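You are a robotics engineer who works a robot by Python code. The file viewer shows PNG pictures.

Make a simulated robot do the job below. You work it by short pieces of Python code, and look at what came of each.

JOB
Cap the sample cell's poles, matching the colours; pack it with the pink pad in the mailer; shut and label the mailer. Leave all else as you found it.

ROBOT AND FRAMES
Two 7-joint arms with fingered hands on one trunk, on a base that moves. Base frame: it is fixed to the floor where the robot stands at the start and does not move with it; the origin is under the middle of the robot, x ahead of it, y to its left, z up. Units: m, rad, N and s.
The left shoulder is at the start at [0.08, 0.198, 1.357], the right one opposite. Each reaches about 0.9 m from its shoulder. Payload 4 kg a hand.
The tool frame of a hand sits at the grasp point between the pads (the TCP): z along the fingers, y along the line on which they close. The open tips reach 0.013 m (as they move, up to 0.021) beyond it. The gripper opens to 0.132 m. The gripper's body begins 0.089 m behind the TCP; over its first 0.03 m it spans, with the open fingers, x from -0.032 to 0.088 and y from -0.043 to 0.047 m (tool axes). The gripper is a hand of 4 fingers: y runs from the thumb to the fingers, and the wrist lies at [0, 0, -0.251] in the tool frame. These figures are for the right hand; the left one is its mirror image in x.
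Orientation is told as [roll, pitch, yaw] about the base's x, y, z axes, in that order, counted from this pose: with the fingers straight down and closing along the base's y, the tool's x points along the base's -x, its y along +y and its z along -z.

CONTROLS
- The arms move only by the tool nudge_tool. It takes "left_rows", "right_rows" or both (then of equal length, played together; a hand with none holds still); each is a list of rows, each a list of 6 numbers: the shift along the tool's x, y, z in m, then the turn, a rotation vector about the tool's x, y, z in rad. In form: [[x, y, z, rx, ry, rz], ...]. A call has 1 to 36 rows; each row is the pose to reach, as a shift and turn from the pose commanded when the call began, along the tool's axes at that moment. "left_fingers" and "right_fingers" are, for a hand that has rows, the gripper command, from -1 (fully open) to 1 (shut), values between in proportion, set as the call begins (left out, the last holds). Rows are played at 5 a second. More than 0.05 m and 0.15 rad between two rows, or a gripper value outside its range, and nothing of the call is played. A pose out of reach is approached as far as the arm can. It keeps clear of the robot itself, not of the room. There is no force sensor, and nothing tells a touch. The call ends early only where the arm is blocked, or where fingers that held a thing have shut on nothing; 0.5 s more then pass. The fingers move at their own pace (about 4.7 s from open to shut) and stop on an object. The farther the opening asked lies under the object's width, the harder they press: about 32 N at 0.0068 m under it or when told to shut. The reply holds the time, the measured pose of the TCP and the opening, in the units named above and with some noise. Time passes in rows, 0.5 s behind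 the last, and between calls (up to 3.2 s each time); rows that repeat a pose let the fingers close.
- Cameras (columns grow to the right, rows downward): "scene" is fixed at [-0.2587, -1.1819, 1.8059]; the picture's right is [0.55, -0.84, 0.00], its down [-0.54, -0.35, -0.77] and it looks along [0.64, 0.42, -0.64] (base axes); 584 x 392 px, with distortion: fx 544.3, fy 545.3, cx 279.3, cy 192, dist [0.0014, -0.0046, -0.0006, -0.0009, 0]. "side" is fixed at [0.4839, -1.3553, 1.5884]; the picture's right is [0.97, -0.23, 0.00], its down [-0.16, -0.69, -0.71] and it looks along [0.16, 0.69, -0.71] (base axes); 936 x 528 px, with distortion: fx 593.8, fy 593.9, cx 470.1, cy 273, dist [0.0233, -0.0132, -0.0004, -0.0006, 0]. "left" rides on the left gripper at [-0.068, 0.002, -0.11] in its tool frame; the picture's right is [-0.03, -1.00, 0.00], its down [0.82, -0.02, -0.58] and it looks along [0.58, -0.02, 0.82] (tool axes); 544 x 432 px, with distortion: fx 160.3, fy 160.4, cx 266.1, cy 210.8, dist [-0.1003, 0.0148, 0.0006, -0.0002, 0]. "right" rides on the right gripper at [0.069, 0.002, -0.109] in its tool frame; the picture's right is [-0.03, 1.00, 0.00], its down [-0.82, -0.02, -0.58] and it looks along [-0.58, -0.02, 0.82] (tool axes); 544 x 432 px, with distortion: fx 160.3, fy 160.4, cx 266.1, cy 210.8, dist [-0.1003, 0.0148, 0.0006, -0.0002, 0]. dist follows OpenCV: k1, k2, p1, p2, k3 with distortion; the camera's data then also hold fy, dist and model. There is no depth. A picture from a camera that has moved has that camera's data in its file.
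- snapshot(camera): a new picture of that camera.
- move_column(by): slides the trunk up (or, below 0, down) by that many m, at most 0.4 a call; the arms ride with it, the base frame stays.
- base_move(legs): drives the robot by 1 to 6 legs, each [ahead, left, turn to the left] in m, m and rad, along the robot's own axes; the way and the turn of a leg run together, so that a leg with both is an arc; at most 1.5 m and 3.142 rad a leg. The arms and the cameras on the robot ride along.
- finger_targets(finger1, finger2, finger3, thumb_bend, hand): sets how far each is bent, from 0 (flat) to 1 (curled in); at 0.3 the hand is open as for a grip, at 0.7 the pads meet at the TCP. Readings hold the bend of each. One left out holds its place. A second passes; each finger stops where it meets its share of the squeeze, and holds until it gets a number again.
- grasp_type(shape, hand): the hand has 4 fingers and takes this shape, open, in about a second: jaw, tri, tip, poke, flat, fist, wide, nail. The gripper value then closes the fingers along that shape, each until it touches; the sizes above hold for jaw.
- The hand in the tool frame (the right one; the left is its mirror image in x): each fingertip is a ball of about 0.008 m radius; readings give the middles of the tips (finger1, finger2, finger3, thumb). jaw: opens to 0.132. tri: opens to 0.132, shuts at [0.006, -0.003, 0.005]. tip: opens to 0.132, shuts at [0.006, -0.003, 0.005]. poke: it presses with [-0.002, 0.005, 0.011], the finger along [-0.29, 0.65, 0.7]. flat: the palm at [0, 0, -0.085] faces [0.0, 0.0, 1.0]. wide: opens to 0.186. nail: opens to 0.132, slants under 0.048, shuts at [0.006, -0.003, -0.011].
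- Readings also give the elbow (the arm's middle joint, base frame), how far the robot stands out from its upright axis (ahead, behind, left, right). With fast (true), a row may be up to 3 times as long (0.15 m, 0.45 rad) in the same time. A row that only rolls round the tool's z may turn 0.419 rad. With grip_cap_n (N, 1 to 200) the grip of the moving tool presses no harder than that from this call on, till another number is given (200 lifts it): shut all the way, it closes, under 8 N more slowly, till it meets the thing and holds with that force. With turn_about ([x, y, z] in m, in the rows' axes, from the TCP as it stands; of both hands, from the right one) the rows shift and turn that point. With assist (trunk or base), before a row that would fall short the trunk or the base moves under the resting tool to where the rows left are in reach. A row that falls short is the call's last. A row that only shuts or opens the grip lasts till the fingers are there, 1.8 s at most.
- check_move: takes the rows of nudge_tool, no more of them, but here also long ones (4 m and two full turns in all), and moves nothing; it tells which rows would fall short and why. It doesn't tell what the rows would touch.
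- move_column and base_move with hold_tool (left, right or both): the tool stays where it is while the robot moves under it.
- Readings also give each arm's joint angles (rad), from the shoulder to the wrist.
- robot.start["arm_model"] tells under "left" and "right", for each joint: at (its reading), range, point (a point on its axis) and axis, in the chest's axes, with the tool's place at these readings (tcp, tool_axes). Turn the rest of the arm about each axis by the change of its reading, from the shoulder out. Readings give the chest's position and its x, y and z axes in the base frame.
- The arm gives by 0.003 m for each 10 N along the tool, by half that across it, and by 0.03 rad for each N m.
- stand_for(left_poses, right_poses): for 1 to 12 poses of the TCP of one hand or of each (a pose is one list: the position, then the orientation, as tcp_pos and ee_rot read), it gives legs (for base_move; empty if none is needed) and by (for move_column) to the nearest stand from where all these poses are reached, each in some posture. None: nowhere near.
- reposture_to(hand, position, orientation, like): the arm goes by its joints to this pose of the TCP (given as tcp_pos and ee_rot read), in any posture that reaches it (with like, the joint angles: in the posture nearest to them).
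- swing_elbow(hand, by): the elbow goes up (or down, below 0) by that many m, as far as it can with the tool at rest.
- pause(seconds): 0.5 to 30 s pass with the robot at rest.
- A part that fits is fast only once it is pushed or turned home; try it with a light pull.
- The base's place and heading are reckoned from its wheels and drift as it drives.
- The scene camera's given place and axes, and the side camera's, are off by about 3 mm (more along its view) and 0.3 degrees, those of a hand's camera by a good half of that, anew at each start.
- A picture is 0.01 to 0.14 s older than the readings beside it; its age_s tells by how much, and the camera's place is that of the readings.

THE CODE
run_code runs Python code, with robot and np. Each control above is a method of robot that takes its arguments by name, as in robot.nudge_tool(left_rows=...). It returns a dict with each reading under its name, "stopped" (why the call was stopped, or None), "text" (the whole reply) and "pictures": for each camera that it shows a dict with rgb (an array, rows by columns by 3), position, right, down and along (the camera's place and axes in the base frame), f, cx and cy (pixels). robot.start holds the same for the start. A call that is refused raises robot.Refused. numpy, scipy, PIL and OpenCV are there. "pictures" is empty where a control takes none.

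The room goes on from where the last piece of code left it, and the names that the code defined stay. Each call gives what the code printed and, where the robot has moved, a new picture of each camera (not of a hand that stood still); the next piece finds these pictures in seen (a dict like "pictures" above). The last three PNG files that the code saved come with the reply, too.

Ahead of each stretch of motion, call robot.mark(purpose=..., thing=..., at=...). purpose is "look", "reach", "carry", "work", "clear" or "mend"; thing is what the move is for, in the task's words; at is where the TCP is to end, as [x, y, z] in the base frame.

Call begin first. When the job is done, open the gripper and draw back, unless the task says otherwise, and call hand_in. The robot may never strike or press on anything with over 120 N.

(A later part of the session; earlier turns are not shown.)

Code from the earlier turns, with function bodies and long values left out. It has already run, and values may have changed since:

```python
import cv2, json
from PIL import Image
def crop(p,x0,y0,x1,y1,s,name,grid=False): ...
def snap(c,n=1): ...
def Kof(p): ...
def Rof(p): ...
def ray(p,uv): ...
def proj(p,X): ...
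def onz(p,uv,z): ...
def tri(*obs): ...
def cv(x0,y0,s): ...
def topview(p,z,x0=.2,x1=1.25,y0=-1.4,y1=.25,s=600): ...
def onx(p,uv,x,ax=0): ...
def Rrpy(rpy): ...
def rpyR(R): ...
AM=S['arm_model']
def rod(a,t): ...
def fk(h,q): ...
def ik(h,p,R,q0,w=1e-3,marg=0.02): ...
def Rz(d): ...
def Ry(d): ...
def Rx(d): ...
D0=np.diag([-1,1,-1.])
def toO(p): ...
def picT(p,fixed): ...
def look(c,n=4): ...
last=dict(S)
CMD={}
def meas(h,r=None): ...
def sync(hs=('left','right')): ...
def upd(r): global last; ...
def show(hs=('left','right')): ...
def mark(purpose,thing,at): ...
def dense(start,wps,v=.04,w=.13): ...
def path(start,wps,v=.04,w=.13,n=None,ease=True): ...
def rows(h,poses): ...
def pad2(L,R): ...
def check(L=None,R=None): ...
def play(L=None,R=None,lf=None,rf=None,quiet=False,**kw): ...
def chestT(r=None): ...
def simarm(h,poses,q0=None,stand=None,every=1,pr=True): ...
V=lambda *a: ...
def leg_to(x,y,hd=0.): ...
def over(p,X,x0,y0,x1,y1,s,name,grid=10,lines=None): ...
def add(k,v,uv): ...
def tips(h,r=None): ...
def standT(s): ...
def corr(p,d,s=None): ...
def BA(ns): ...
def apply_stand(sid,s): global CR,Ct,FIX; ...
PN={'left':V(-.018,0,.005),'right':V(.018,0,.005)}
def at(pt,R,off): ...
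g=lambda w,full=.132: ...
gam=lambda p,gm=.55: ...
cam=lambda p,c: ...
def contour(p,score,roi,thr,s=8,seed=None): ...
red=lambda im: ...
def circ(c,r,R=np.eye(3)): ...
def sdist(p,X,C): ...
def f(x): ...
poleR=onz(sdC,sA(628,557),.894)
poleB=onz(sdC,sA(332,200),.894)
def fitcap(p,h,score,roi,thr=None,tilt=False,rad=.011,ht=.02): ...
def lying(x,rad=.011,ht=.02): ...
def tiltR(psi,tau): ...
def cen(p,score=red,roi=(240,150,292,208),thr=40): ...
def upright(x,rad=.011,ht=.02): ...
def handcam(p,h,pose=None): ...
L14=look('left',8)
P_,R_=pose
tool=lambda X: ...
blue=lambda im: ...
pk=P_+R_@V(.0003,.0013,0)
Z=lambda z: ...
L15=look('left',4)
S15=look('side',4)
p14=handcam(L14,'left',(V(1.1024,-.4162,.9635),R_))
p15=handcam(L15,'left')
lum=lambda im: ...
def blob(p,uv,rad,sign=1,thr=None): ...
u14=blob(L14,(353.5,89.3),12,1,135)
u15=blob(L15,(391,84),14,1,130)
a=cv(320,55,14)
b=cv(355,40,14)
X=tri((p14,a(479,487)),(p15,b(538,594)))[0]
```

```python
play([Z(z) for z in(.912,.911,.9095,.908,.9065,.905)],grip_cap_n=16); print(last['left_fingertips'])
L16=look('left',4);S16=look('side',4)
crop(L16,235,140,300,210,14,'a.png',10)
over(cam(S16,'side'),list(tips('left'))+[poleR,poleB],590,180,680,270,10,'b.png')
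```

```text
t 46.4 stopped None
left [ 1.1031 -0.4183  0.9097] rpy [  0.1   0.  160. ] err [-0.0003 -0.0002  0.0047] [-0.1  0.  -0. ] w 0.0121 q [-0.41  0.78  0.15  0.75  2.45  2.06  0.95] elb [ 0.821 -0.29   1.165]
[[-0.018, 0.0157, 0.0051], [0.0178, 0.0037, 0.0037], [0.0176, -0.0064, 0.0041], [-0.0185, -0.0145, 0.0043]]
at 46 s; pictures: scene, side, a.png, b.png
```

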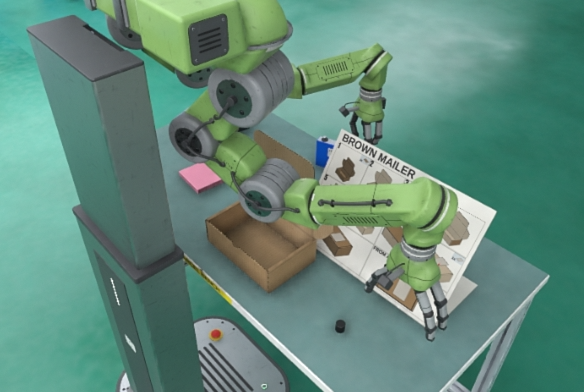

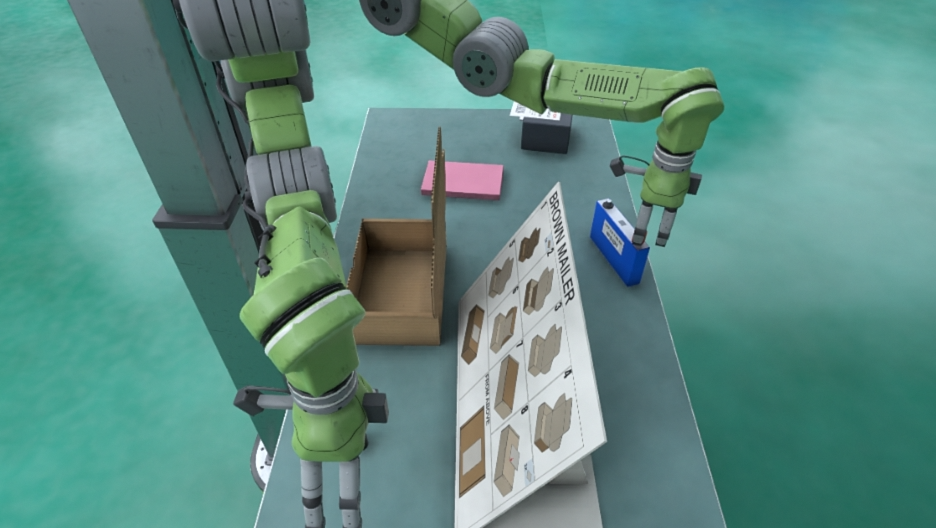

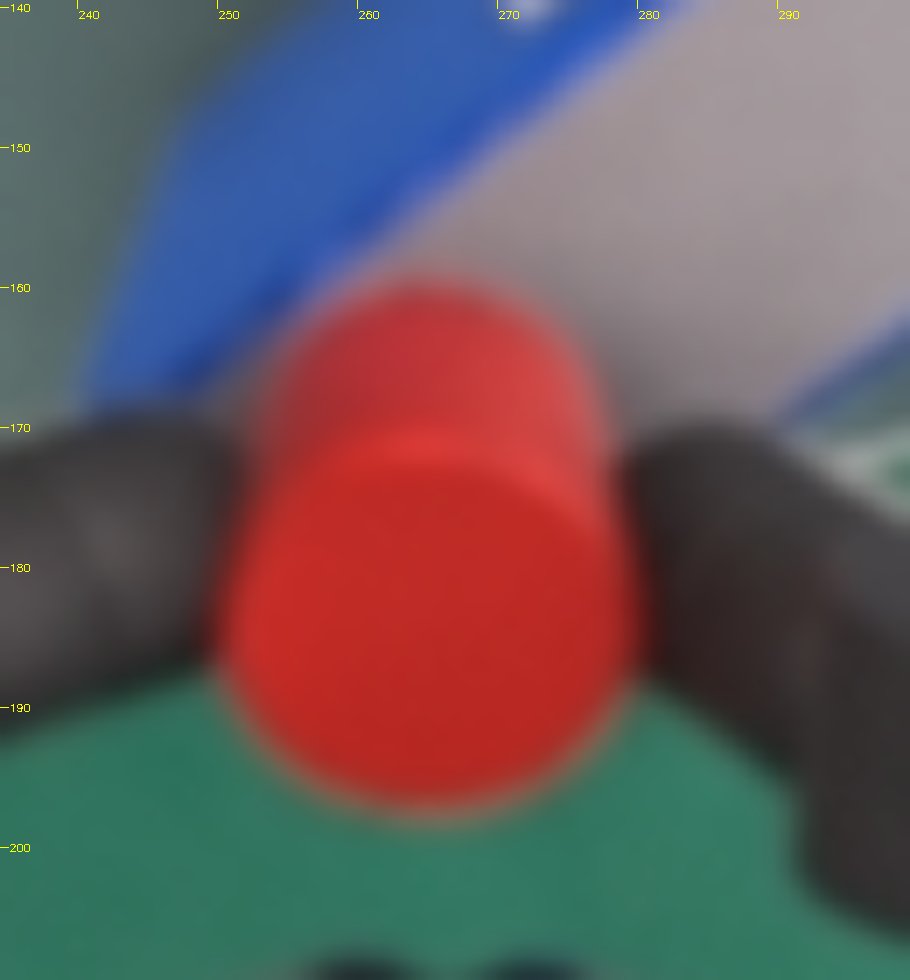

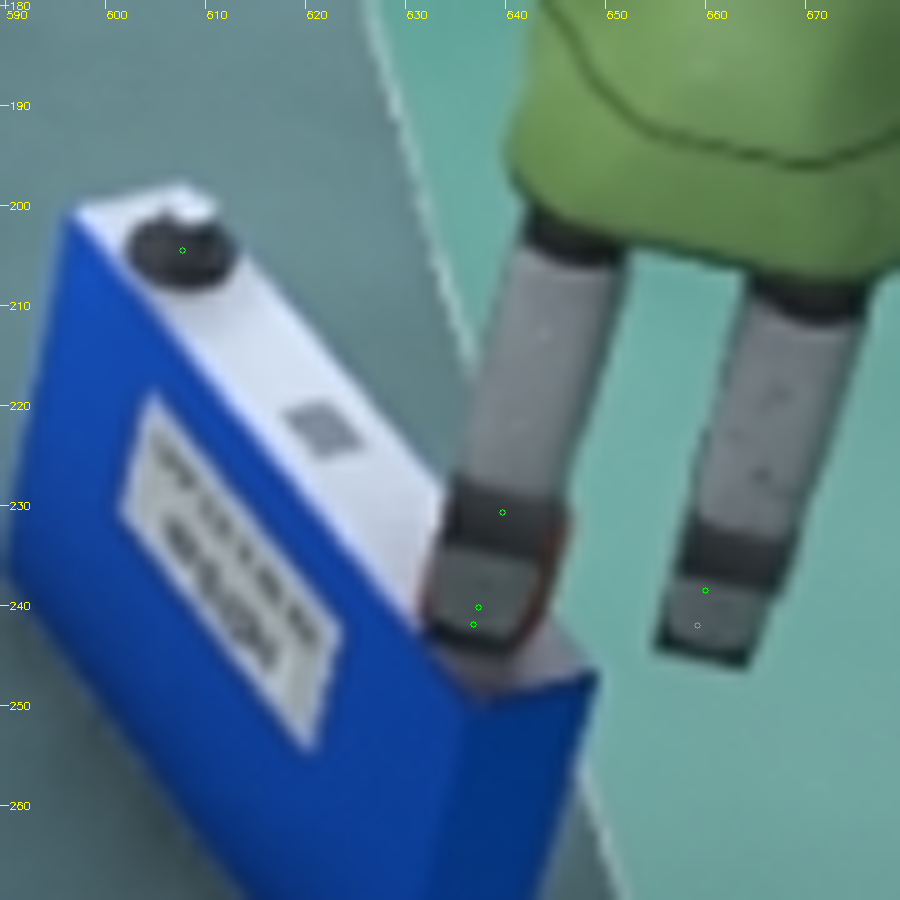

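```python
play([Z(z) for z in(.905,.9035,.902,.9005)],grip_cap_n=26); print(last['left_fingertips'])
L17=look('left',4);S17=look('side',4)
crop(L17,235,140,300,210,14,'a.png',10)
over(cam(S17,'side'),list(tips('left'))+[poleR,poleB],590,180,680,270,10,'b.png')
```

```text
t 47.3 stopped None
left [ 1.1027 -0.4191  0.9098] rpy [  0.1   0.  160. ] err [-0.0006 -0.0009  0.0093] [-0.1  0.  -0. ] w 0.012 q [-0.41  0.79  0.14  0.74  2.45  2.05  0.96] elb [ 0.823 -0.29   1.167]
[[-0.0179, 0.0164, 0.0041], [0.0178, 0.0037, 0.0037], [0.0185, -0.0066, 0.004], [-0.0185, -0.0145, 0.0043]]
at 47 s; pictures: scene, side, a.png, b.png
```

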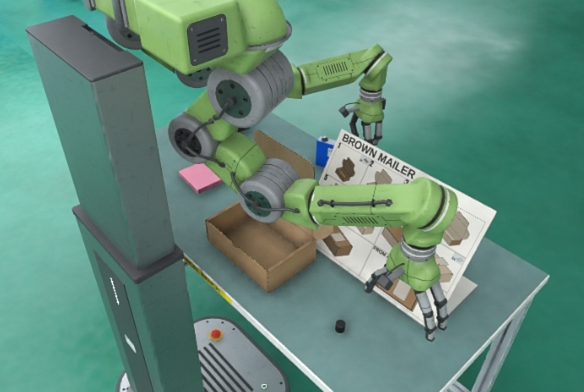

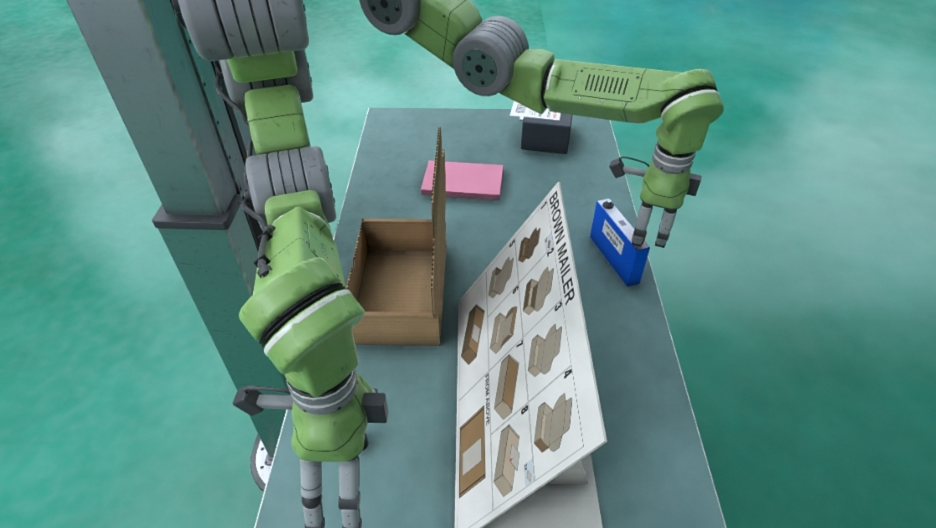

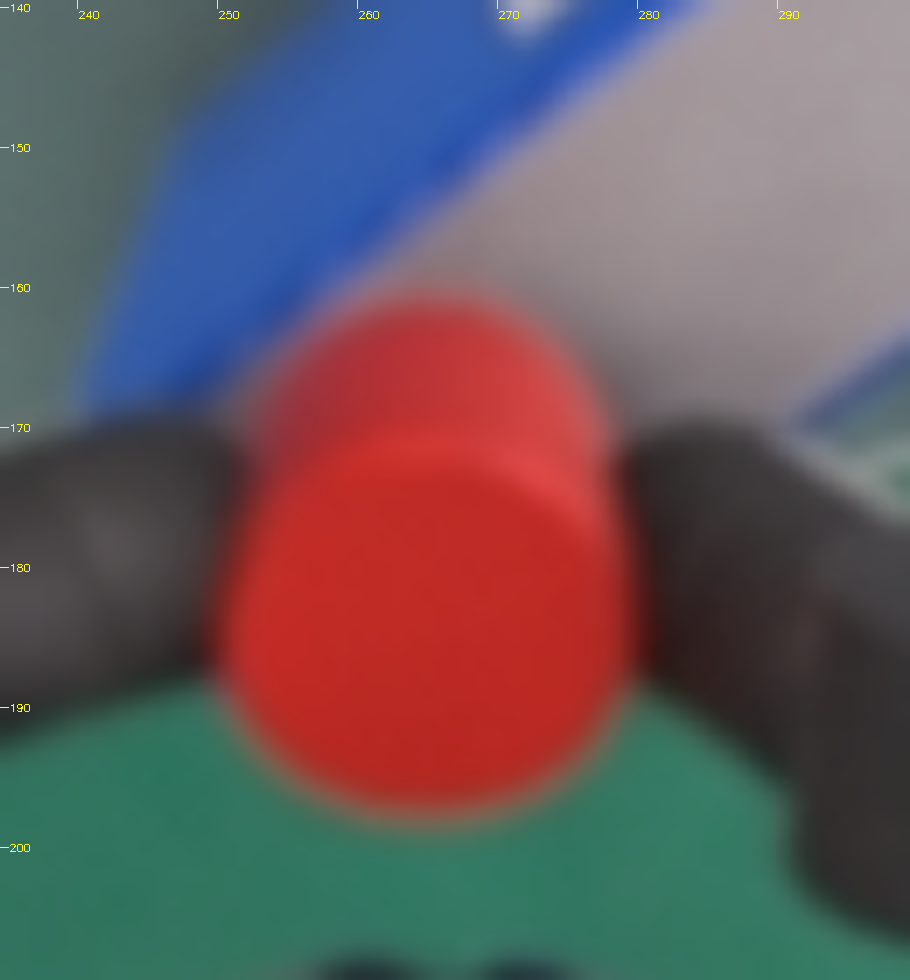

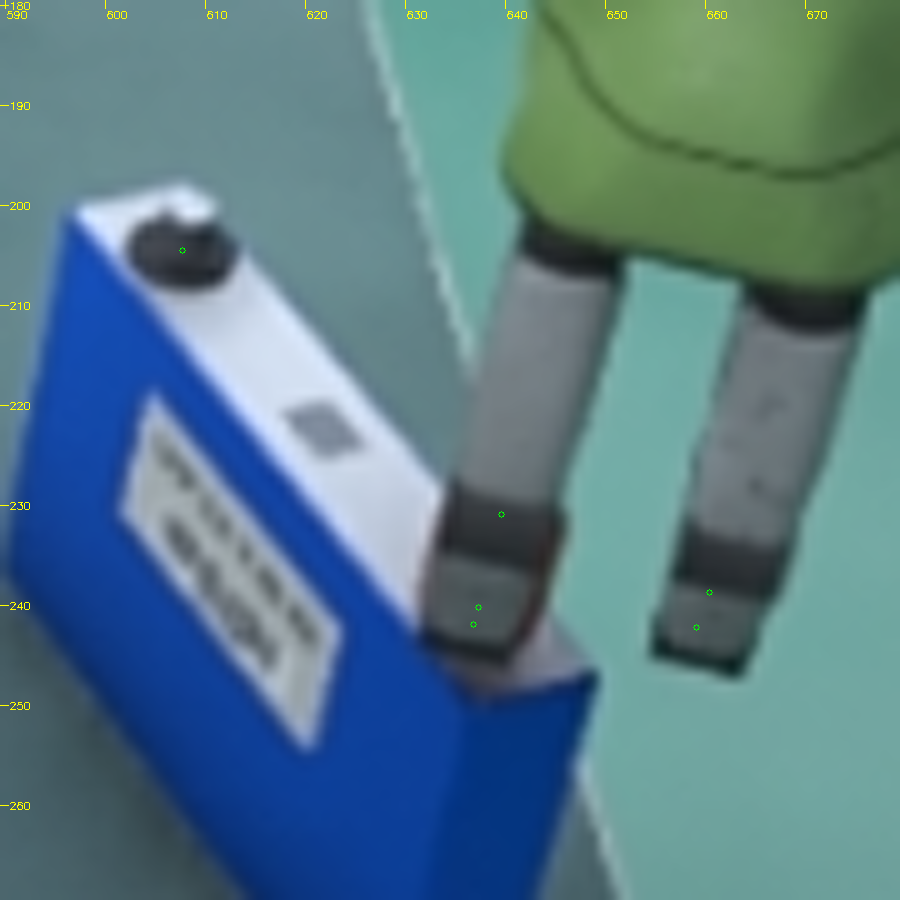

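```python
play([Z(z) for z in(.906,.910,.913,.9155)],grip_cap_n=10); print(last['left_fingertips'])
L18=look('left',4);S18=look('side',4)
crop(L18,235,140,300,210,14,'a.png',10)
over(cam(S18,'side'),list(tips('left'))+[poleR,poleB],590,180,680,295,9,'b.png')
Image.fromarray(cv2.resize(np.hstack([L17['rgb'][30:210,220:430],L18['rgb'][30:210,220:430]]),None,fx=3,fy=3,interpolation=cv2.INTER_CUBIC)).save('c.png')
```

```text
t 48.6 stopped None
left [ 1.1028 -0.4181  0.9129] rpy [  0.1   0.  160. ] err [-0.0005  0.     -0.0026] [-0.1  0.  -0. ] w 0.011 q [-0.41  0.76  0.17  0.77  2.43  2.09  0.94] elb [ 0.819 -0.29   1.164]
[[-0.0174, 0.0156, 0.005], [0.0182, 0.0047, 0.0043], [0.0185, -0.0068, 0.0032], [-0.0193, -0.0164, 0.0046]]
at 49 s; pictures: scene, left, side, a.png, b.png, c.png
```

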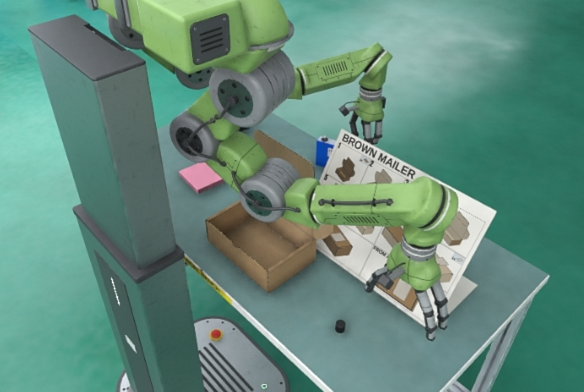

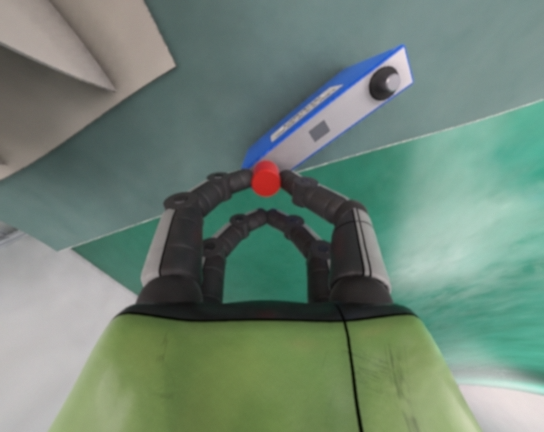

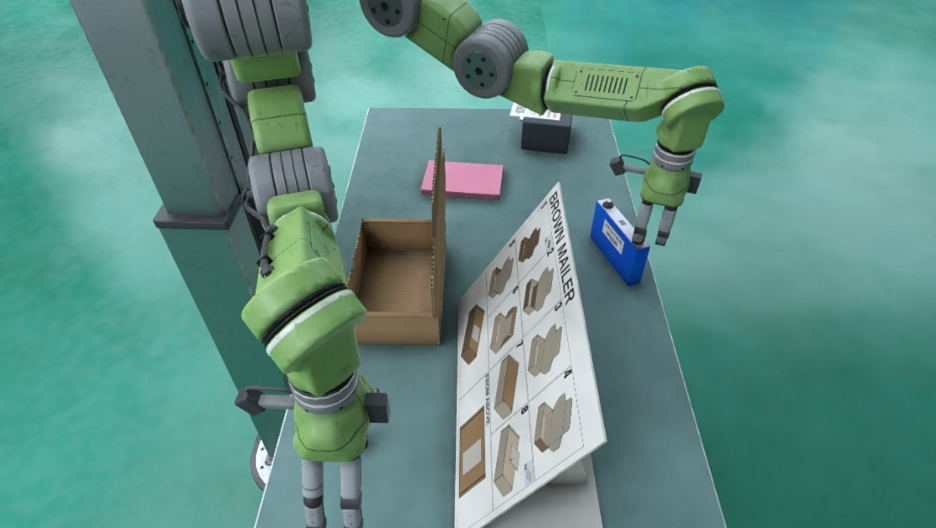

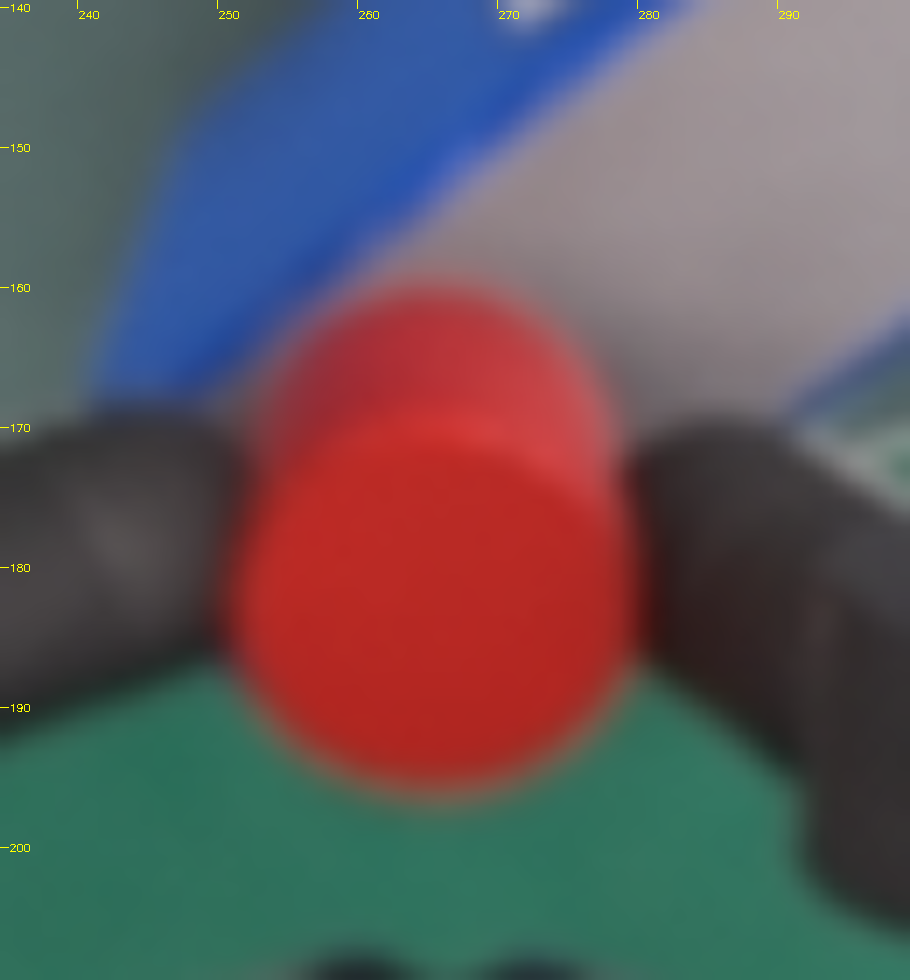

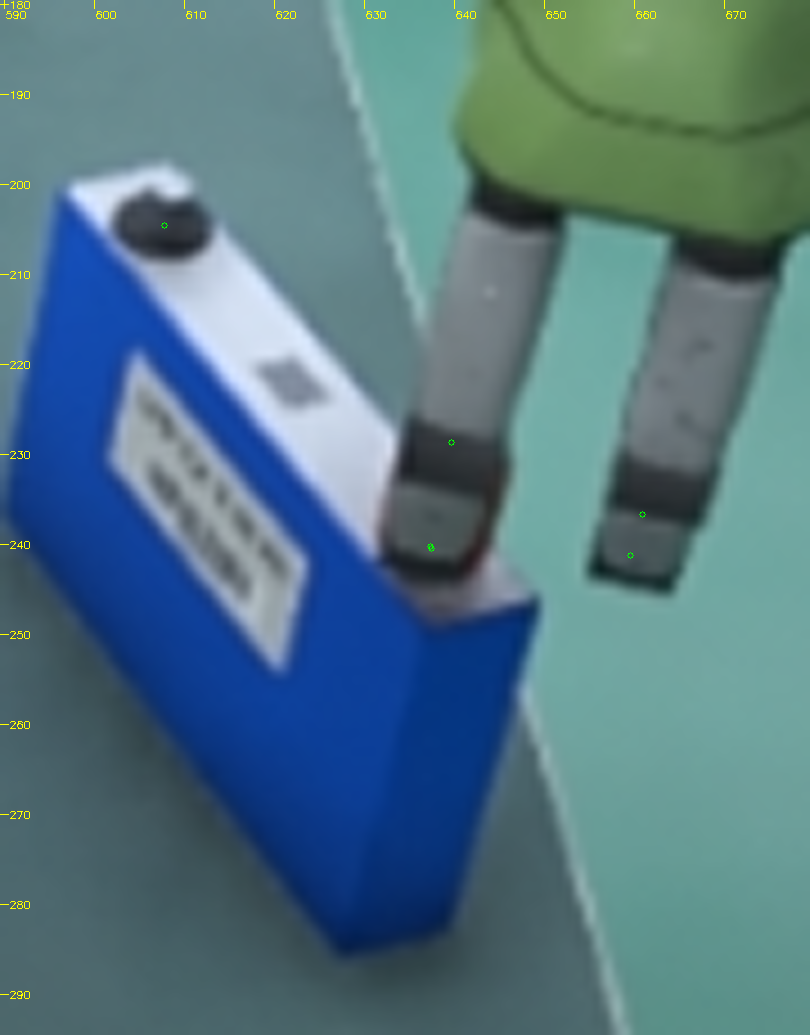

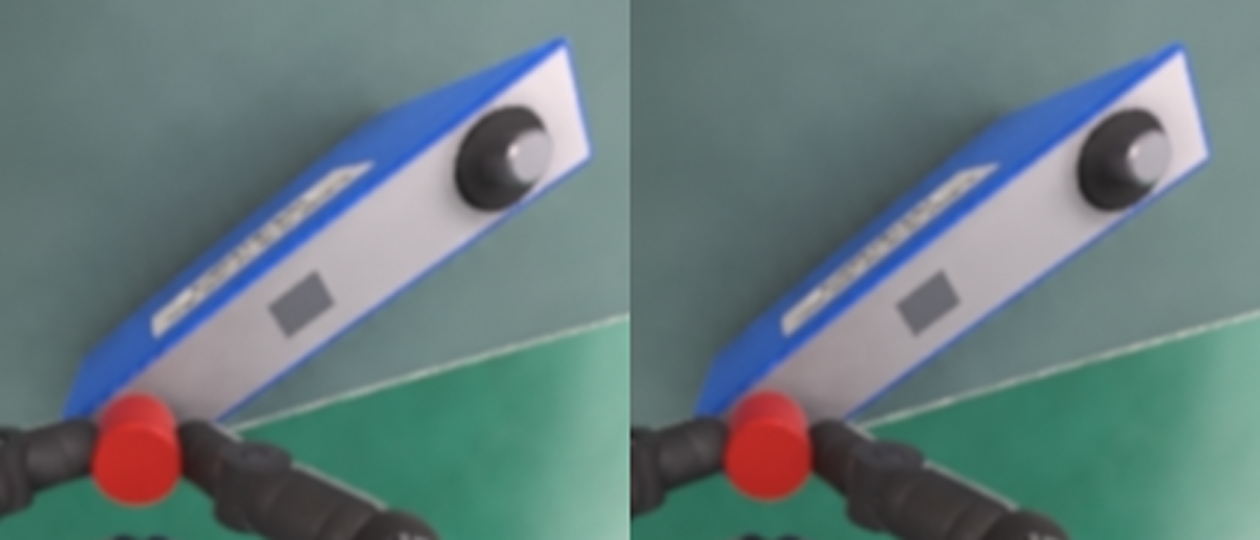

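```python
mark('clear','red cap',Z(.945)[0])
play([Z(.9125),Z(.911)],quiet=True)
play([Z(.911)],lf=g(.05),grip_cap_n=200,quiet=True)
cc=V(1.0690,-.3628,0); Rg=Rz(110.9)@D0
Lp=path(CMD['left'],[Z(.935),(V(1.085,-.385,.945),Rz(135)@D0),(cc+V(0,0,.925),Rg),(cc+V(0,0,.863),Rg)],v=.022)
mark('reach','sample cell',Lp[-1][0])
play(Lp)
L19=look('left',3);S19=look('side',4)
crop(L19,170,40,370,260,4,'a.png',10)
over(cam(S19,'side'),list(tips('left')),580,180,680,295,9,'b.png')
```

```text
t 54.3 stopped None
left [ 1.0667 -0.3605  0.8631] rpy [  0.2  -0.3 110.8] err [-0.0023  0.0023  0.0001] [ 0.2  0.3 -0.1] w 0.0503 q [-0.34  0.45  0.36  0.88  2.43  2.09  0.01] elb [ 0.778 -0.254  1.116]
at 54 s; pictures: scene, left, side, a.png, b.png
```

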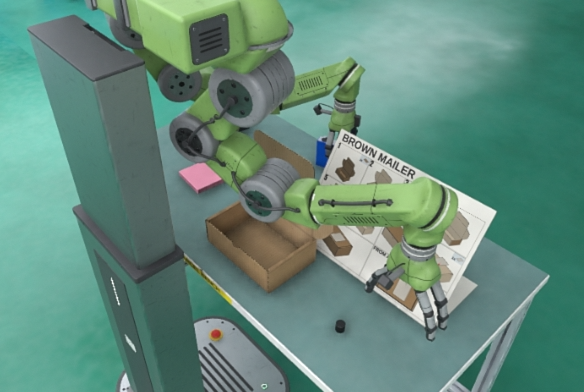

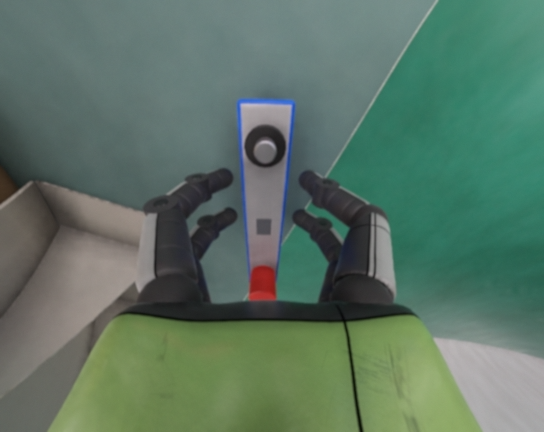

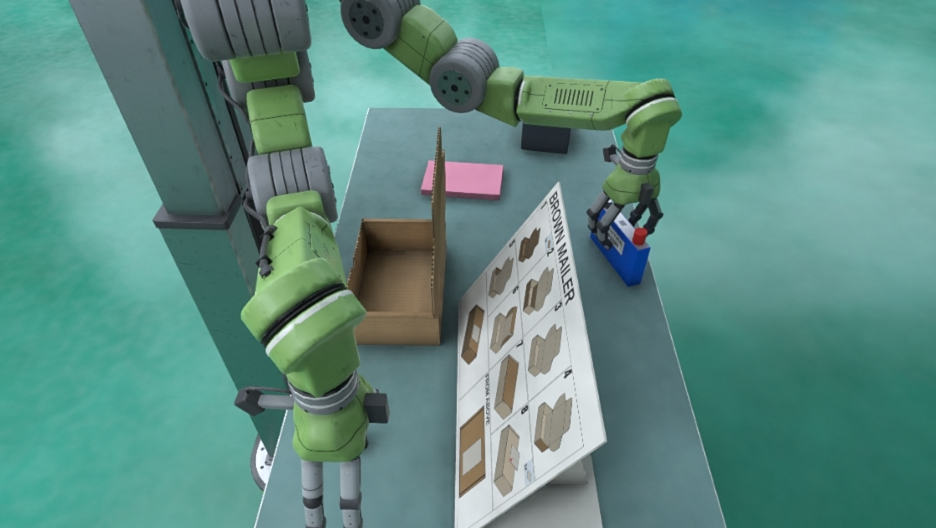

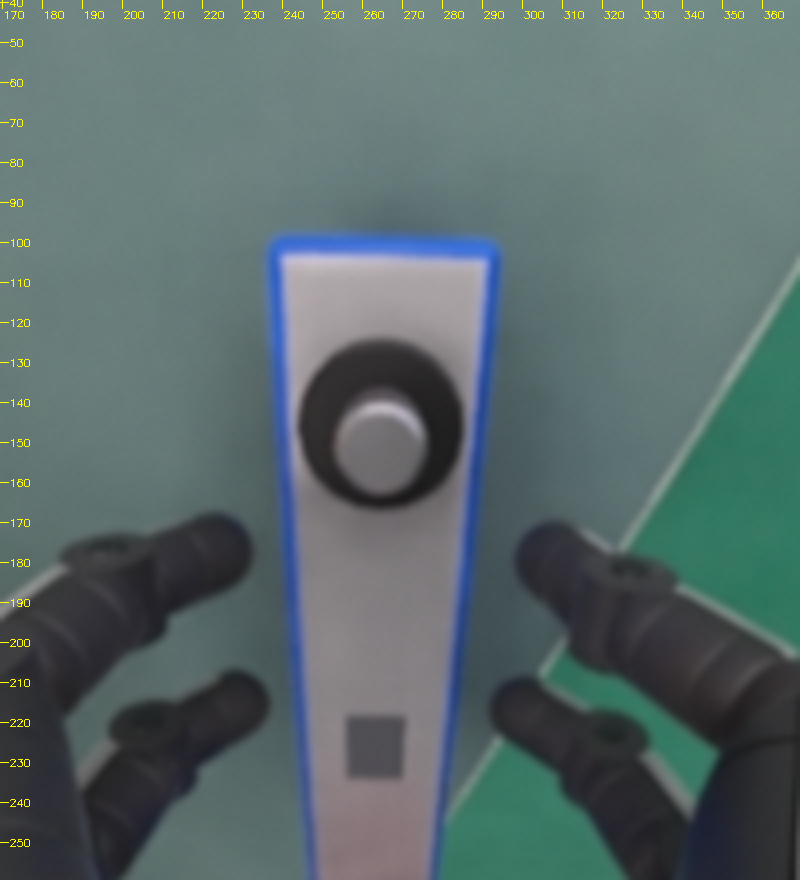

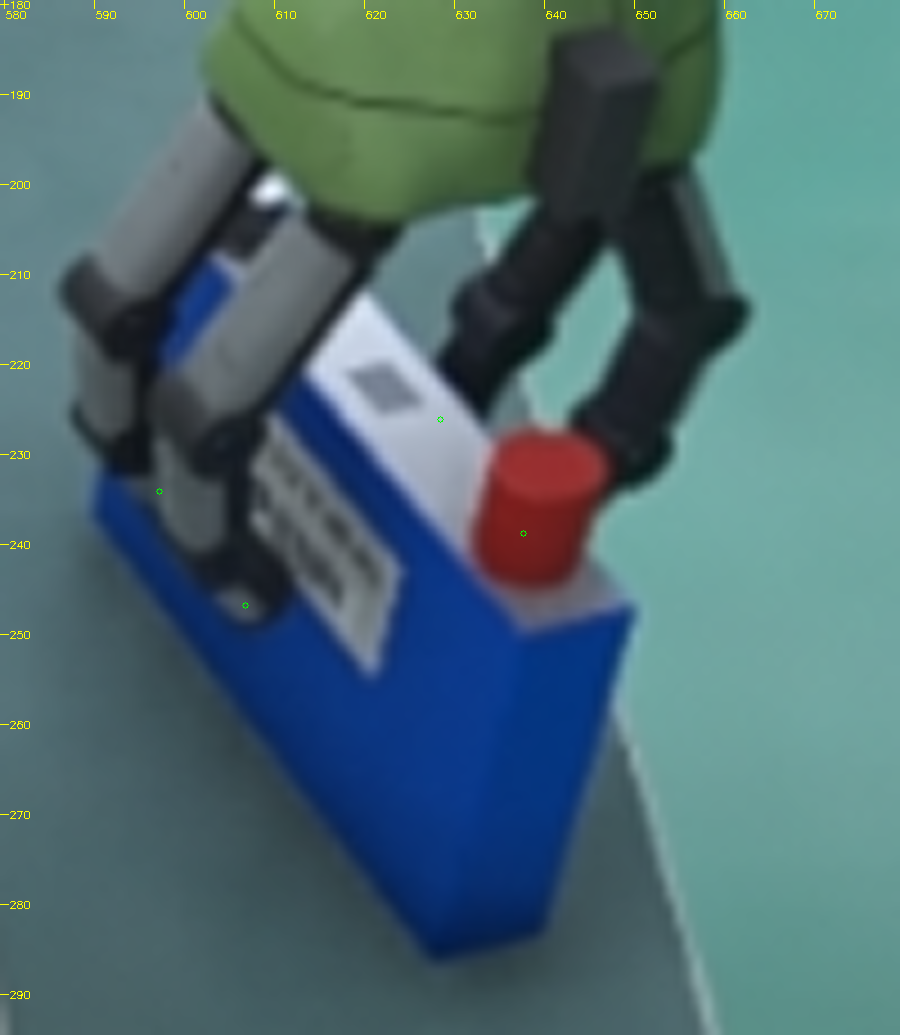

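```python
def pointR(h,phi,theta,camtop=True):
    # fingers point along azimuth phi, theta below level; camera on top or below
    z=V(np.cos(np.radians(theta)),0,-np.sin(np.radians(theta))); up=V(np.sin(np.radians(theta)),0,np.cos(np.radians(theta)))
    x=up*(1 if h=='right' else -1)*(1 if camtop else -1); return Rz(phi)@np.c_[x,np.cross(z,x),z]
for B,phi in [((.19,-.27,1.357),55),((.20,-.33,1.357),58)]:
    N=V(.604,-.15,0); u=V(np.cos(np.radians(phi+90)),np.sin(np.radians(phi+90)),0); n=V(np.cos(np.radians(phi)),np.sin(np.radians(phi)),0)
    st=(V(B[0]+.19,B[1]-.51,.975),D0); oR=PN['right']
    Rs=pointR('right',phi,15)
    W=[at((.64,-.76,.814),D0,oR),(V(.52,-.6,.97),D0),at(N+.053*u+V(0,0,.91),Rz(0)@D0,oR),(N-.1*n+V(0,0,.95),pointR('right',110,50)),(N-.06*n+V(0,0,.865),Rs),(N+V(0,0,.847),Rs),(N+V(0,0,.95),Rs),(V(.62,-.35,.98),pointR('right',110,60)),(V(.67,-.46,.95),pointR('right',0,75,False)),(V(.69,-.46,.83),pointR('right',0,75,False))]
    Pz=path(st,W); print(B,len(Pz)); Q=simarm('right',Pz,stand=B,every=6)
```

```text
8 e0.199 [-0.3   0.22 -0.21  2.33  2.84  2.41  2.98] elb [ 0.34 -0.44  1.03] wr [ 0.57 -0.37  1.21]
69 e0.175 [-0.31  0.22 -0.21  2.32  2.84  2.4   2.98] elb [ 0.34 -0.44  1.03] wr [ 0.57 -0.37  1.21]
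70 e0.150 [-0.32  0.22 -0.21  2.31  2.84  2.39  2.98] elb [ 0.34 -0.44  1.03] wr [ 0.57 -0.37  1.21]
71 e0.125 [-0.32  0.21 -0.21  2.32  2.84  2.38  2.98] elb [ 0.34 -0.44  1.03] wr [ 0.57 -0.37  1.21]
72 e0.101 [-0.31  0.19 -0.21  2.32  2.84  2.37  2.98] elb [ 0.33 -0.45  1.02] wr [ 0.57 -0.37  1.2 ]
73 e0.081 [-0.3   0.18 -0.21  2.33  2.84  2.36  2.98] elb [ 0.33 -0.45  1.02] wr [ 0.57 -0.37  1.2 ]
74 e0.062 [-0.19  0.2  -0.21  2.27  2.84  2.51  2.74] elb [ 0.34 -0.45  1.02] wr [ 0.59 -0.41  1.19]
75 e0.040 [-0.1   0.22 -0.21  2.22  2.84  2.61  2.54] elb [ 0.34 -0.46  1.03] wr [ 0.6  -0.43  1.18]
76 e0.016 [-0.04  0.22 -0.21  2.18  2.84  2.66  2.4 ] elb [ 0.34 -0.46  1.03] wr [ 0.61 -0.45  1.17]
78 e0.017 [ 0.01  0.36 -0.43  2.22  2.64  2.84  2.06] elb [ 0.35 -0.47  1.03] wr [ 0.63 -0.47  1.17]
79 e0.036 [ 0.01  0.37 -0.43  2.2   2.58  2.84  1.97] elb [ 0.35 -0.47  1.03] wr [ 0.63 -0.47  1.16]
80 e0.054 [ 0.    0.37 -0.43  2.18  2.52  2.84  1.89] elb [ 0.36 -0.47  1.03] wr [ 0.63 -0.47  1.16]
81 e0.060 [ 0.01  0.37 -0.43  2.2   2.47  2.84  1.78] elb [ 0.35 -0.47  1.03] wr [ 0.63 -0.47  1.16]
82 e0.064 [ 0.01  0.37 -0.43  2.21  2.41  2.84  1.66] elb [ 0.35 -0.47  1.03] wr [ 0.63 -0.47  1.16]
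83 e0.066 [ 0.01  0.36 -0.43  2.22  2.35  2.84  1.54] elb [ 0.35 -0.47  1.03] wr [ 0.63 -0.47  1.17]
84 e0.067 [ 0.01  0.36 -0.43  2.24  2.29  2.84  1.43] elb [ 0.35 -0.47  1.03] wr [ 0.62 -0.47  1.17]
85 e0.066 [ 0.01  0.35 -0.43  2.25  2.23  2.84  1.31] elb [ 0.35 -0.47  1.03] wr [ 0.62 -0.47  1.17]
86 e0.064 [ 0.01  0.35 -0.43  2.26  2.18  2.84  1.19] elb [ 0.35 -0.47  1.03] wr [ 0.62 -0.47  1.18]
87 e0.060 [ 0.01  0.35 -0.43  2.28  2.12  2.84  1.08] elb [ 0.35 -0.47  1.03] wr [ 0.62 -0.47  1.18]
88 e0.054 [ 0.01  0.35 -0.43  2.29  2.07  2.84  0.97] elb [ 0.35 -0.47  1.03] wr [ 0.62 -0.47  1.18]
89 e0.047 [ 0.01  0.36 -0.43  2.3   2.03  2.84  0.86] elb [ 0.35 -0.47  1.03] wr [ 0.61 -0.47  1.19]
90 e0.039 [ 0.    0.36 -0.43  2.3   1.99  2.84  0.76] elb [ 0.35 -0.47  1.03] wr [ 0.61 -0.47  1.19]
91 e0.030 [ 0.    0.36 -0.43  2.31  1.95  2.84  0.66] elb [ 0.35 -0.47  1.03] wr [ 0.61 -0.47  1.19]
92 e0.020 [-0.    0.37 -0.43  2.32  1.92  2.84  0.56] elb [ 0.35 -0.47  1.03] wr [ 0.61 -0.47  1.19]
93 e0.009 [-0.01  0.37 -0.43  2.33  1.89  2.84  0.47] elb [ 0.35 -0.47  1.03] wr [ 0.61 -0.46  1.2 ]
96 e0.000 [-0.02  0.31 -0.4   2.28  2.15  2.5   0.6 ] elb [ 0.34 -0.47  1.03] wr [ 0.61 -0.46  1.18]
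100 e0.000 [-0.02  0.26 -0.42  2.01  2.51  1.93  0.96] elb [ 0.32 -0.47  1.02] wr [ 0.62 -0.46  1.07]
(0.2, -0.33, 1.357) 98
0 e0.000 [ 1.17 -0.64  1.43  1.17  2.11  2.57 -0.63] elb [ 0.3  -0.57  1.13] wr [ 0.41 -0.84  1.21]
6 e0.000 [ 0.69 -0.07  0.79  0.98  2.42  2.11  0.16] elb [ 0.38 -0.61  1.09] wr [ 0.61 -0.8   1.09]
12 e0.000 [ 0.52 -0.11  0.78  1.03  2.42  2.11  0.33] elb [ 0.38 -0.58  1.08] wr [ 0.64 -0.74  1.09]
18 e0.000 [ 0.36 -0.95  1.4   1.54  2.04  2.65  0.1 ] elb [ 0.25 -0.52  1.12] wr [ 0.52 -0.62  1.22]
24 e0.000 [-0.36 -0.78  1.22  1.61  1.91  2.8   0.69] elb [ 0.26 -0.53  1.1 ] wr [ 0.53 -0.43  1.21]
30 e0.000 [-0.84  0.01  0.69  1.3   2.02  2.67  1.3 ] elb [ 0.37 -0.42  1.08] wr [ 0.56 -0.2   1.18]
36 e0.000 [-0.9   0.36  0.4   1.14  2.27  2.44  1.65] elb [ 0.4  -0.37  1.1 ] wr [ 0.59 -0.13  1.17]
42 e0.000 [-0.68  0.14  0.44  1.43  2.49  2.59  1.96] elb [ 0.39 -0.43  1.07] wr [ 0.62 -0.25  1.17]
48 e0.000 [-0.43  0.1   0.08  1.91  2.84  2.54  2.44] elb [ 0.35 -0.49  1.03] wr [ 0.61 -0.37  1.15]
49 e0.010 [-0.41  0.23 -0.21  2.08  2.84  2.56  2.51] elb [ 0.35 -0.5   1.03] wr [ 0.61 -0.38  1.15]
50 e0.029 [-0.41  0.21 -0.21  2.13  2.84  2.54  2.58] elb [ 0.34 -0.5   1.03] wr [ 0.6  -0.39  1.16]
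51 e0.047 [-0.42  0.19 -0.21  2.18  2.84  2.5   2.67] elb [ 0.34 -0.5   1.02] wr [ 0.59 -0.39  1.16]
52 e0.066 [-0.44  0.16 -0.21  2.23  2.84  2.43  2.8 ] elb [ 0.33 -0.5   1.02] wr [ 0.57 -0.39  1.17]
53 e0.084 [-0.5   0.12 -0.21  2.29  2.84  2.3   2.98] elb [ 0.31 -0.51  1.02] wr [ 0.55 -0.38  1.17]
54 e0.103 [-0.48  0.11 -0.21  2.29  2.84  2.3   2.98] elb [ 0.31 -0.51  1.02] wr [ 0.55 -0.39  1.17]
55 e0.124 [-0.46  0.11 -0.21  2.29  2.84  2.3   2.98] elb [ 0.31 -0.51  1.02] wr [ 0.56 -0.39  1.17]
56 e0.146 [-0.43  0.11 -0.21  2.28  2.84  2.3   2.98] elb [ 0.31 -0.51  1.02] wr [ 0.56 -0.4   1.17]
57 e0.169 [-0.41  0.11 -0.21  2.27  2.84  2.3   2.98] elb [ 0.31 -0.51  1.02] wr [ 0.56 -0.4   1.16]
58 e0.193 [-0.39  0.11 -0.21  2.27  2.84  2.3   2.98] elb [ 0.31 -0.51  1.02] wr [ 0.57 -0.41  1.16]
59 e0.218 [-0.38  0.12 -0.21  2.26  2.84  2.3   2.98] elb [ 0.32 -0.51  1.02] wr [ 0.57 -0.41  1.16]
60 e0.241 [-0.36  0.12 -0.21  2.25  2.84  2.3   2.98] elb [ 0.32 -0.51  1.02] wr [ 0.57 -0.42  1.16]
61 e0.252 [-0.41  0.19 -0.21  2.14  2.84  2.25  2.98] elb [ 0.34 -0.5   1.02] wr [ 0.59 -0.39  1.15]
62 e0.261 [-0.46  0.25 -0.21  2.06  2.84  2.21  2.98] elb [ 0.35 -0.49  1.03] wr [ 0.61 -0.36  1.15]
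63 e0.254 [-0.45  0.26 -0.21  2.1   2.84  2.24  2.98] elb [ 0.36 -0.49  1.03] wr [ 0.61 -0.37  1.16]
64 e0.241 [-0.44  0.27 -0.21  2.17  2.84  2.31  2.98] elb [ 0.36 -0.49  1.03] wr [ 0.6  -0.38  1.19]
65 e0.229 [-0.42  0.29 -0.21  2.23  2.84  2.36  2.98] elb [ 0.37 -0.49  1.03] wr [ 0.6  -0.38  1.21]
66 e0.214 [-0.43  0.3  -0.21  2.23  2.84  2.37  2.98] elb [ 0.37 -0.48  1.03] wr [ 0.6  -0.38  1.21]
67 e0.189 [-0.44  0.3  -0.21  2.22  2.84  2.36  2.98] elb [ 0.37 -0.48  1.03] wr [ 0.6  -0.38  1.21]
68 e0.162 [-0.44  0.3  -0.21  2.22  2.84  2.36  2.98] elb [ 0.37 -0.48  1.03] wr [ 0.59 -0.38  1.21]
69 e0.135 [-0.44  0.28 -0.21  2.23  2.84  2.36  2.98] elb [ 0.36 -0.49  1.03] wr [ 0.59 -0.38  1.21]
70 e0.108 [-0.43  0.27 -0.21  2.24  2.84  2.35  2.98] elb [ 0.36 -0.49  1.03] wr [ 0.59 -0.39  1.2 ]
71 e0.082 [-0.41  0.24 -0.21  2.25  2.84  2.35  2.98] elb [ 0.35 -0.49  1.03] wr [ 0.59 -0.39  1.2 ]
72 e0.061 [-0.39  0.22 -0.21  2.26  2.84  2.36  2.96] elb [ 0.35 -0.5   1.03] wr [ 0.58 -0.4   1.2 ]
73 e0.042 [-0.28  0.24 -0.21  2.21  2.84  2.5   2.73] elb [ 0.36 -0.5   1.03] wr [ 0.61 -0.43  1.19]
74 e0.019 [-0.21  0.25 -0.21  2.17  2.84  2.57  2.56] elb [ 0.36 -0.51  1.03] wr [ 0.62 -0.45  1.18]
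76 e0.008 [-0.15  0.4  -0.43  2.22  2.59  2.84  2.15] elb [ 0.37 -0.51  1.03] wr [ 0.64 -0.47  1.18]
77 e0.028 [-0.15  0.4  -0.43  2.2   2.54  2.84  2.07] elb [ 0.37 -0.51  1.03] wr [ 0.64 -0.47  1.17]
78 e0.041 [-0.15  0.4  -0.43  2.19  2.49  2.84  1.97] elb [ 0.37 -0.51  1.03] wr [ 0.64 -0.47  1.17]
79 e0.047 [-0.15  0.39 -0.43  2.21  2.43  2.84  1.86] elb [ 0.37 -0.51  1.03] wr [ 0.64 -0.47  1.17]
80 e0.052 [-0.15  0.38 -0.43  2.22  2.38  2.84  1.74] elb [ 0.37 -0.51  1.03] wr [ 0.64 -0.47  1.17]
81 e0.055 [-0.15  0.37 -0.43  2.24  2.32  2.84  1.62] elb [ 0.36 -0.51  1.03] wr [ 0.63 -0.47  1.18]
82 e0.057 [-0.15  0.36 -0.43  2.26  2.26  2.84  1.5 ] elb [ 0.36 -0.51  1.03] wr [ 0.63 -0.47  1.18]
83 e0.056 [-0.15  0.36 -0.43  2.27  2.2   2.84  1.38] elb [ 0.36 -0.51  1.03] wr [ 0.63 -0.47  1.18]
84 e0.054 [-0.15  0.35 -0.43  2.29  2.14  2.84  1.27] elb [ 0.36 -0.51  1.03] wr [ 0.62 -0.47  1.18]
85 e0.051 [-0.15  0.35 -0.43  2.3   2.08  2.84  1.15] elb [ 0.36 -0.51  1.03] wr [ 0.62 -0.47  1.18]
86 e0.045 [-0.16  0.35 -0.43  2.31  2.03  2.84  1.04] elb [ 0.36 -0.51  1.03] wr [ 0.62 -0.47  1.19]
87 e0.038 [-0.16  0.35 -0.43  2.32  1.98  2.84  0.93] elb [ 0.36 -0.51  1.03] wr [ 0.62 -0.47  1.19]
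88 e0.030 [-0.17  0.35 -0.43  2.33  1.94  2.84  0.83] elb [ 0.36 -0.51  1.03] wr [ 0.61 -0.47  1.19]
89 e0.021 [-0.17  0.35 -0.43  2.33  1.9   2.84  0.73] elb [ 0.36 -0.51  1.03] wr [ 0.61 -0.47  1.19]
90 e0.011 [-0.18  0.36 -0.43  2.34  1.86  2.84  0.63] elb [ 0.36 -0.51  1.03] wr [ 0.61 -0.47  1.2 ]
96 e0.000 [-0.19  0.25 -0.42  2.05  2.43  2.    1.09] elb [ 0.33 -0.52  1.02] wr [ 0.62 -0.46  1.08]
97 e0.000 [-0.19  0.26 -0.43  2.02  2.46  1.94  1.12] elb [ 0.33 -0.52  1.02] wr [ 0.62 -0.46  1.07]
at 54 s; pictures: none, as the robot has not moved
```

```python
def allik(h,p,R,stand=None,pr=True):
    c,Rc=chestT() if stand is None else (np.array(stand[:3],float),Rz(stand[3] if len(stand)>3 else 0))
    pl=Rc.T@(np.array(p)-c); Rl=Rc.T@R; w=pl-.251*Rl[:,2]-AM[h]['P'][1]
    q1=np.arctan2(w[1],w[0])*(1 if h=='left' else -1); out=[]
    for q5 in(-2.2,-.7,.7,2.2):
        for q6 in(-1.3,1.3):
            for q7 in(-1.8,1.8):
                q,e=ik(h,pl,Rl,V(q1,-.1,.5,1.2,q5,q6,q7),w=V(1,1,1,1,.05,.05,.05)*2e-3)
                if e<.001 and not any(np.abs(q-x)[4:].max()<.4 for x in out): out.append(q)
    if pr:
        for q in out: print('  ',q.round(2),'elb',(Rc@fk(h,q)[2][3]+c).round(2))
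        if not out: print('   none')
    return out
B=(.20,-.33,1.357); N=V(.603,-.15,.847)
for phi in(10,21,35):
    print('R',phi); allik('right',N,pointR('right',phi,15),B)
print('R place'); allik('right',V(.69,-.46,.83),pointR('right',0,75,False),B)
for phi in(21,40):
    print('L',phi); allik('left',N,pointR('left',phi,15),B)
print('L place'); allik('left',V(.69,-.46,.83),pointR('left',0,75,False),B);
```

```text
R 10
   [-1.32 -0.09  0.35  1.   -1.06 -1.29 -2.57] elb [ 0.29 -0.46  1.04]
   [-1.32 -0.09  0.35  1.    1.36  1.29 -0.15] elb [ 0.29 -0.46  1.04]
R 21
   [-1.25 -0.23  0.39  1.12 -1.21 -0.99 -2.72] elb [ 0.29 -0.5   1.03]
   [-1.25 -0.23  0.39  1.13  1.41  0.99 -0.1 ] elb [ 0.29 -0.5   1.03]
R 35
   [-1.08 -0.35  0.41  1.23 -1.43 -0.53 -2.88] elb [ 0.27 -0.54  1.03]
   [-1.09 -0.36  0.41  1.23  1.44  0.53 -0.01] elb [ 0.27 -0.54  1.03]
R place
   [-0.19 -0.26  0.59  1.43  0.53 -1.83 -0.81] elb [ 0.32 -0.52  1.05]
   [-0.19 -0.26  0.59  1.43  2.52  1.83  1.18] elb [ 0.32 -0.52  1.05]
L 21
   [-0.82 -0.71  0.4   1.5  -1.08 -1.33 -2.47] elb [ 0.19 -0.04  1.06]
   [-0.82 -0.71  0.4   1.5   1.32  1.33 -0.07] elb [ 0.19 -0.04  1.06]
L 40
   [-0.9  -0.5   0.42  1.34 -0.73 -1.84 -2.26] elb [ 0.24 -0.09  1.04]
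   [-0.9  -0.5   0.42  1.34  1.25  1.84 -0.27] elb [ 0.24 -0.09  1.04]
L place
   [-0.76  0.23  0.45  0.98  0.36 -1.76 -0.27] elb [ 0.4  -0.25  1.08]
   [-0.76  0.23  0.44  0.98  2.42  1.76  1.79] elb [ 0.4  -0.25  1.08]
at 54 s; pictures: none, as the robot has not moved
```

```python
play([CMD['left']]*2,lf=1); print(last['left_fingertips'])
assert .02<last['left_gripper_width']<.03
Lp=path(CMD['left'],[(cc+V(-.002,.008,.885),Rg),(V(1.02,-.22,.90),Rg),(V(.89,-.135,.90),Rg)],v=.03)
mark('carry','sample cell',V(.605,-.19,.863))
play(Lp)
assert last['stopped'] is None
L20=look('left',3)
lg=leg_to(.21,-.40); print(lg)
upd(robot.base_move(legs=[lg])); sync(); show(); print(last['robot x, y, heading'],chestT())
```

```text
t 57.1 stopped None
left [ 1.0667 -0.3606  0.8626] rpy [  0.1  -0.3 110.7] err [-0.0023  0.0022 -0.0004] [ 0.2  0.2 -0.2] w 0.0223 q [-0.34  0.45  0.36  0.88  2.43  2.09  0.01] elb [ 0.778 -0.254  1.116]
[[-0.018, 0.0194, 0.0056], [0.0177, 0.0193, 0.0051], [0.0178, -0.0163, 0.0033], [-0.0189, -0.0175, 0.0038]]
t 60.9 stopped None
left [ 0.8874 -0.1345  0.8998] rpy [  0.1  -0.2 110.8] err [-0.0026  0.0005 -0.0002] [ 0.1  0.2 -0.1] w 0.0223 q [ 0.15 -0.53  0.97  1.5   2.13  2.53 -0.78] elb [ 0.591 -0.171  1.075]
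[-0.2785402973903194, -0.02882016461729445, 0.01824593432785998]
t 63.1 stopped None
left [ 0.6063 -0.1537  0.8982] rpy [  0.4   0.1 111.8] err [0. 0. 0.] [0. 0. 0.] w 0.0223 q [ 0.15 -0.53  0.97  1.5   2.13  2.53 -0.78] elb [ 0.307 -0.198  1.077]
right [ 0.4042 -0.9075  0.9751] rpy [-0.2  0.2  0.1] err [0. 0. 0.] [0. 0. 0.] w 0.1321 q [ 1.24 -0.73  1.52  1.18  2.07  2.6  -0.73] elb [ 0.305 -0.63   1.139]
[0.1111, -0.4352, -0.254] (array([ 0.2166, -0.3984,  1.3568]), array([[ 1.    , -0.0011,  0.0044],
       [ 0.0011,  1.    ,  0.0002],
       [-0.0044, -0.0002,  1.    ]]))
at 63 s; pictures: scene, right, left, side
```

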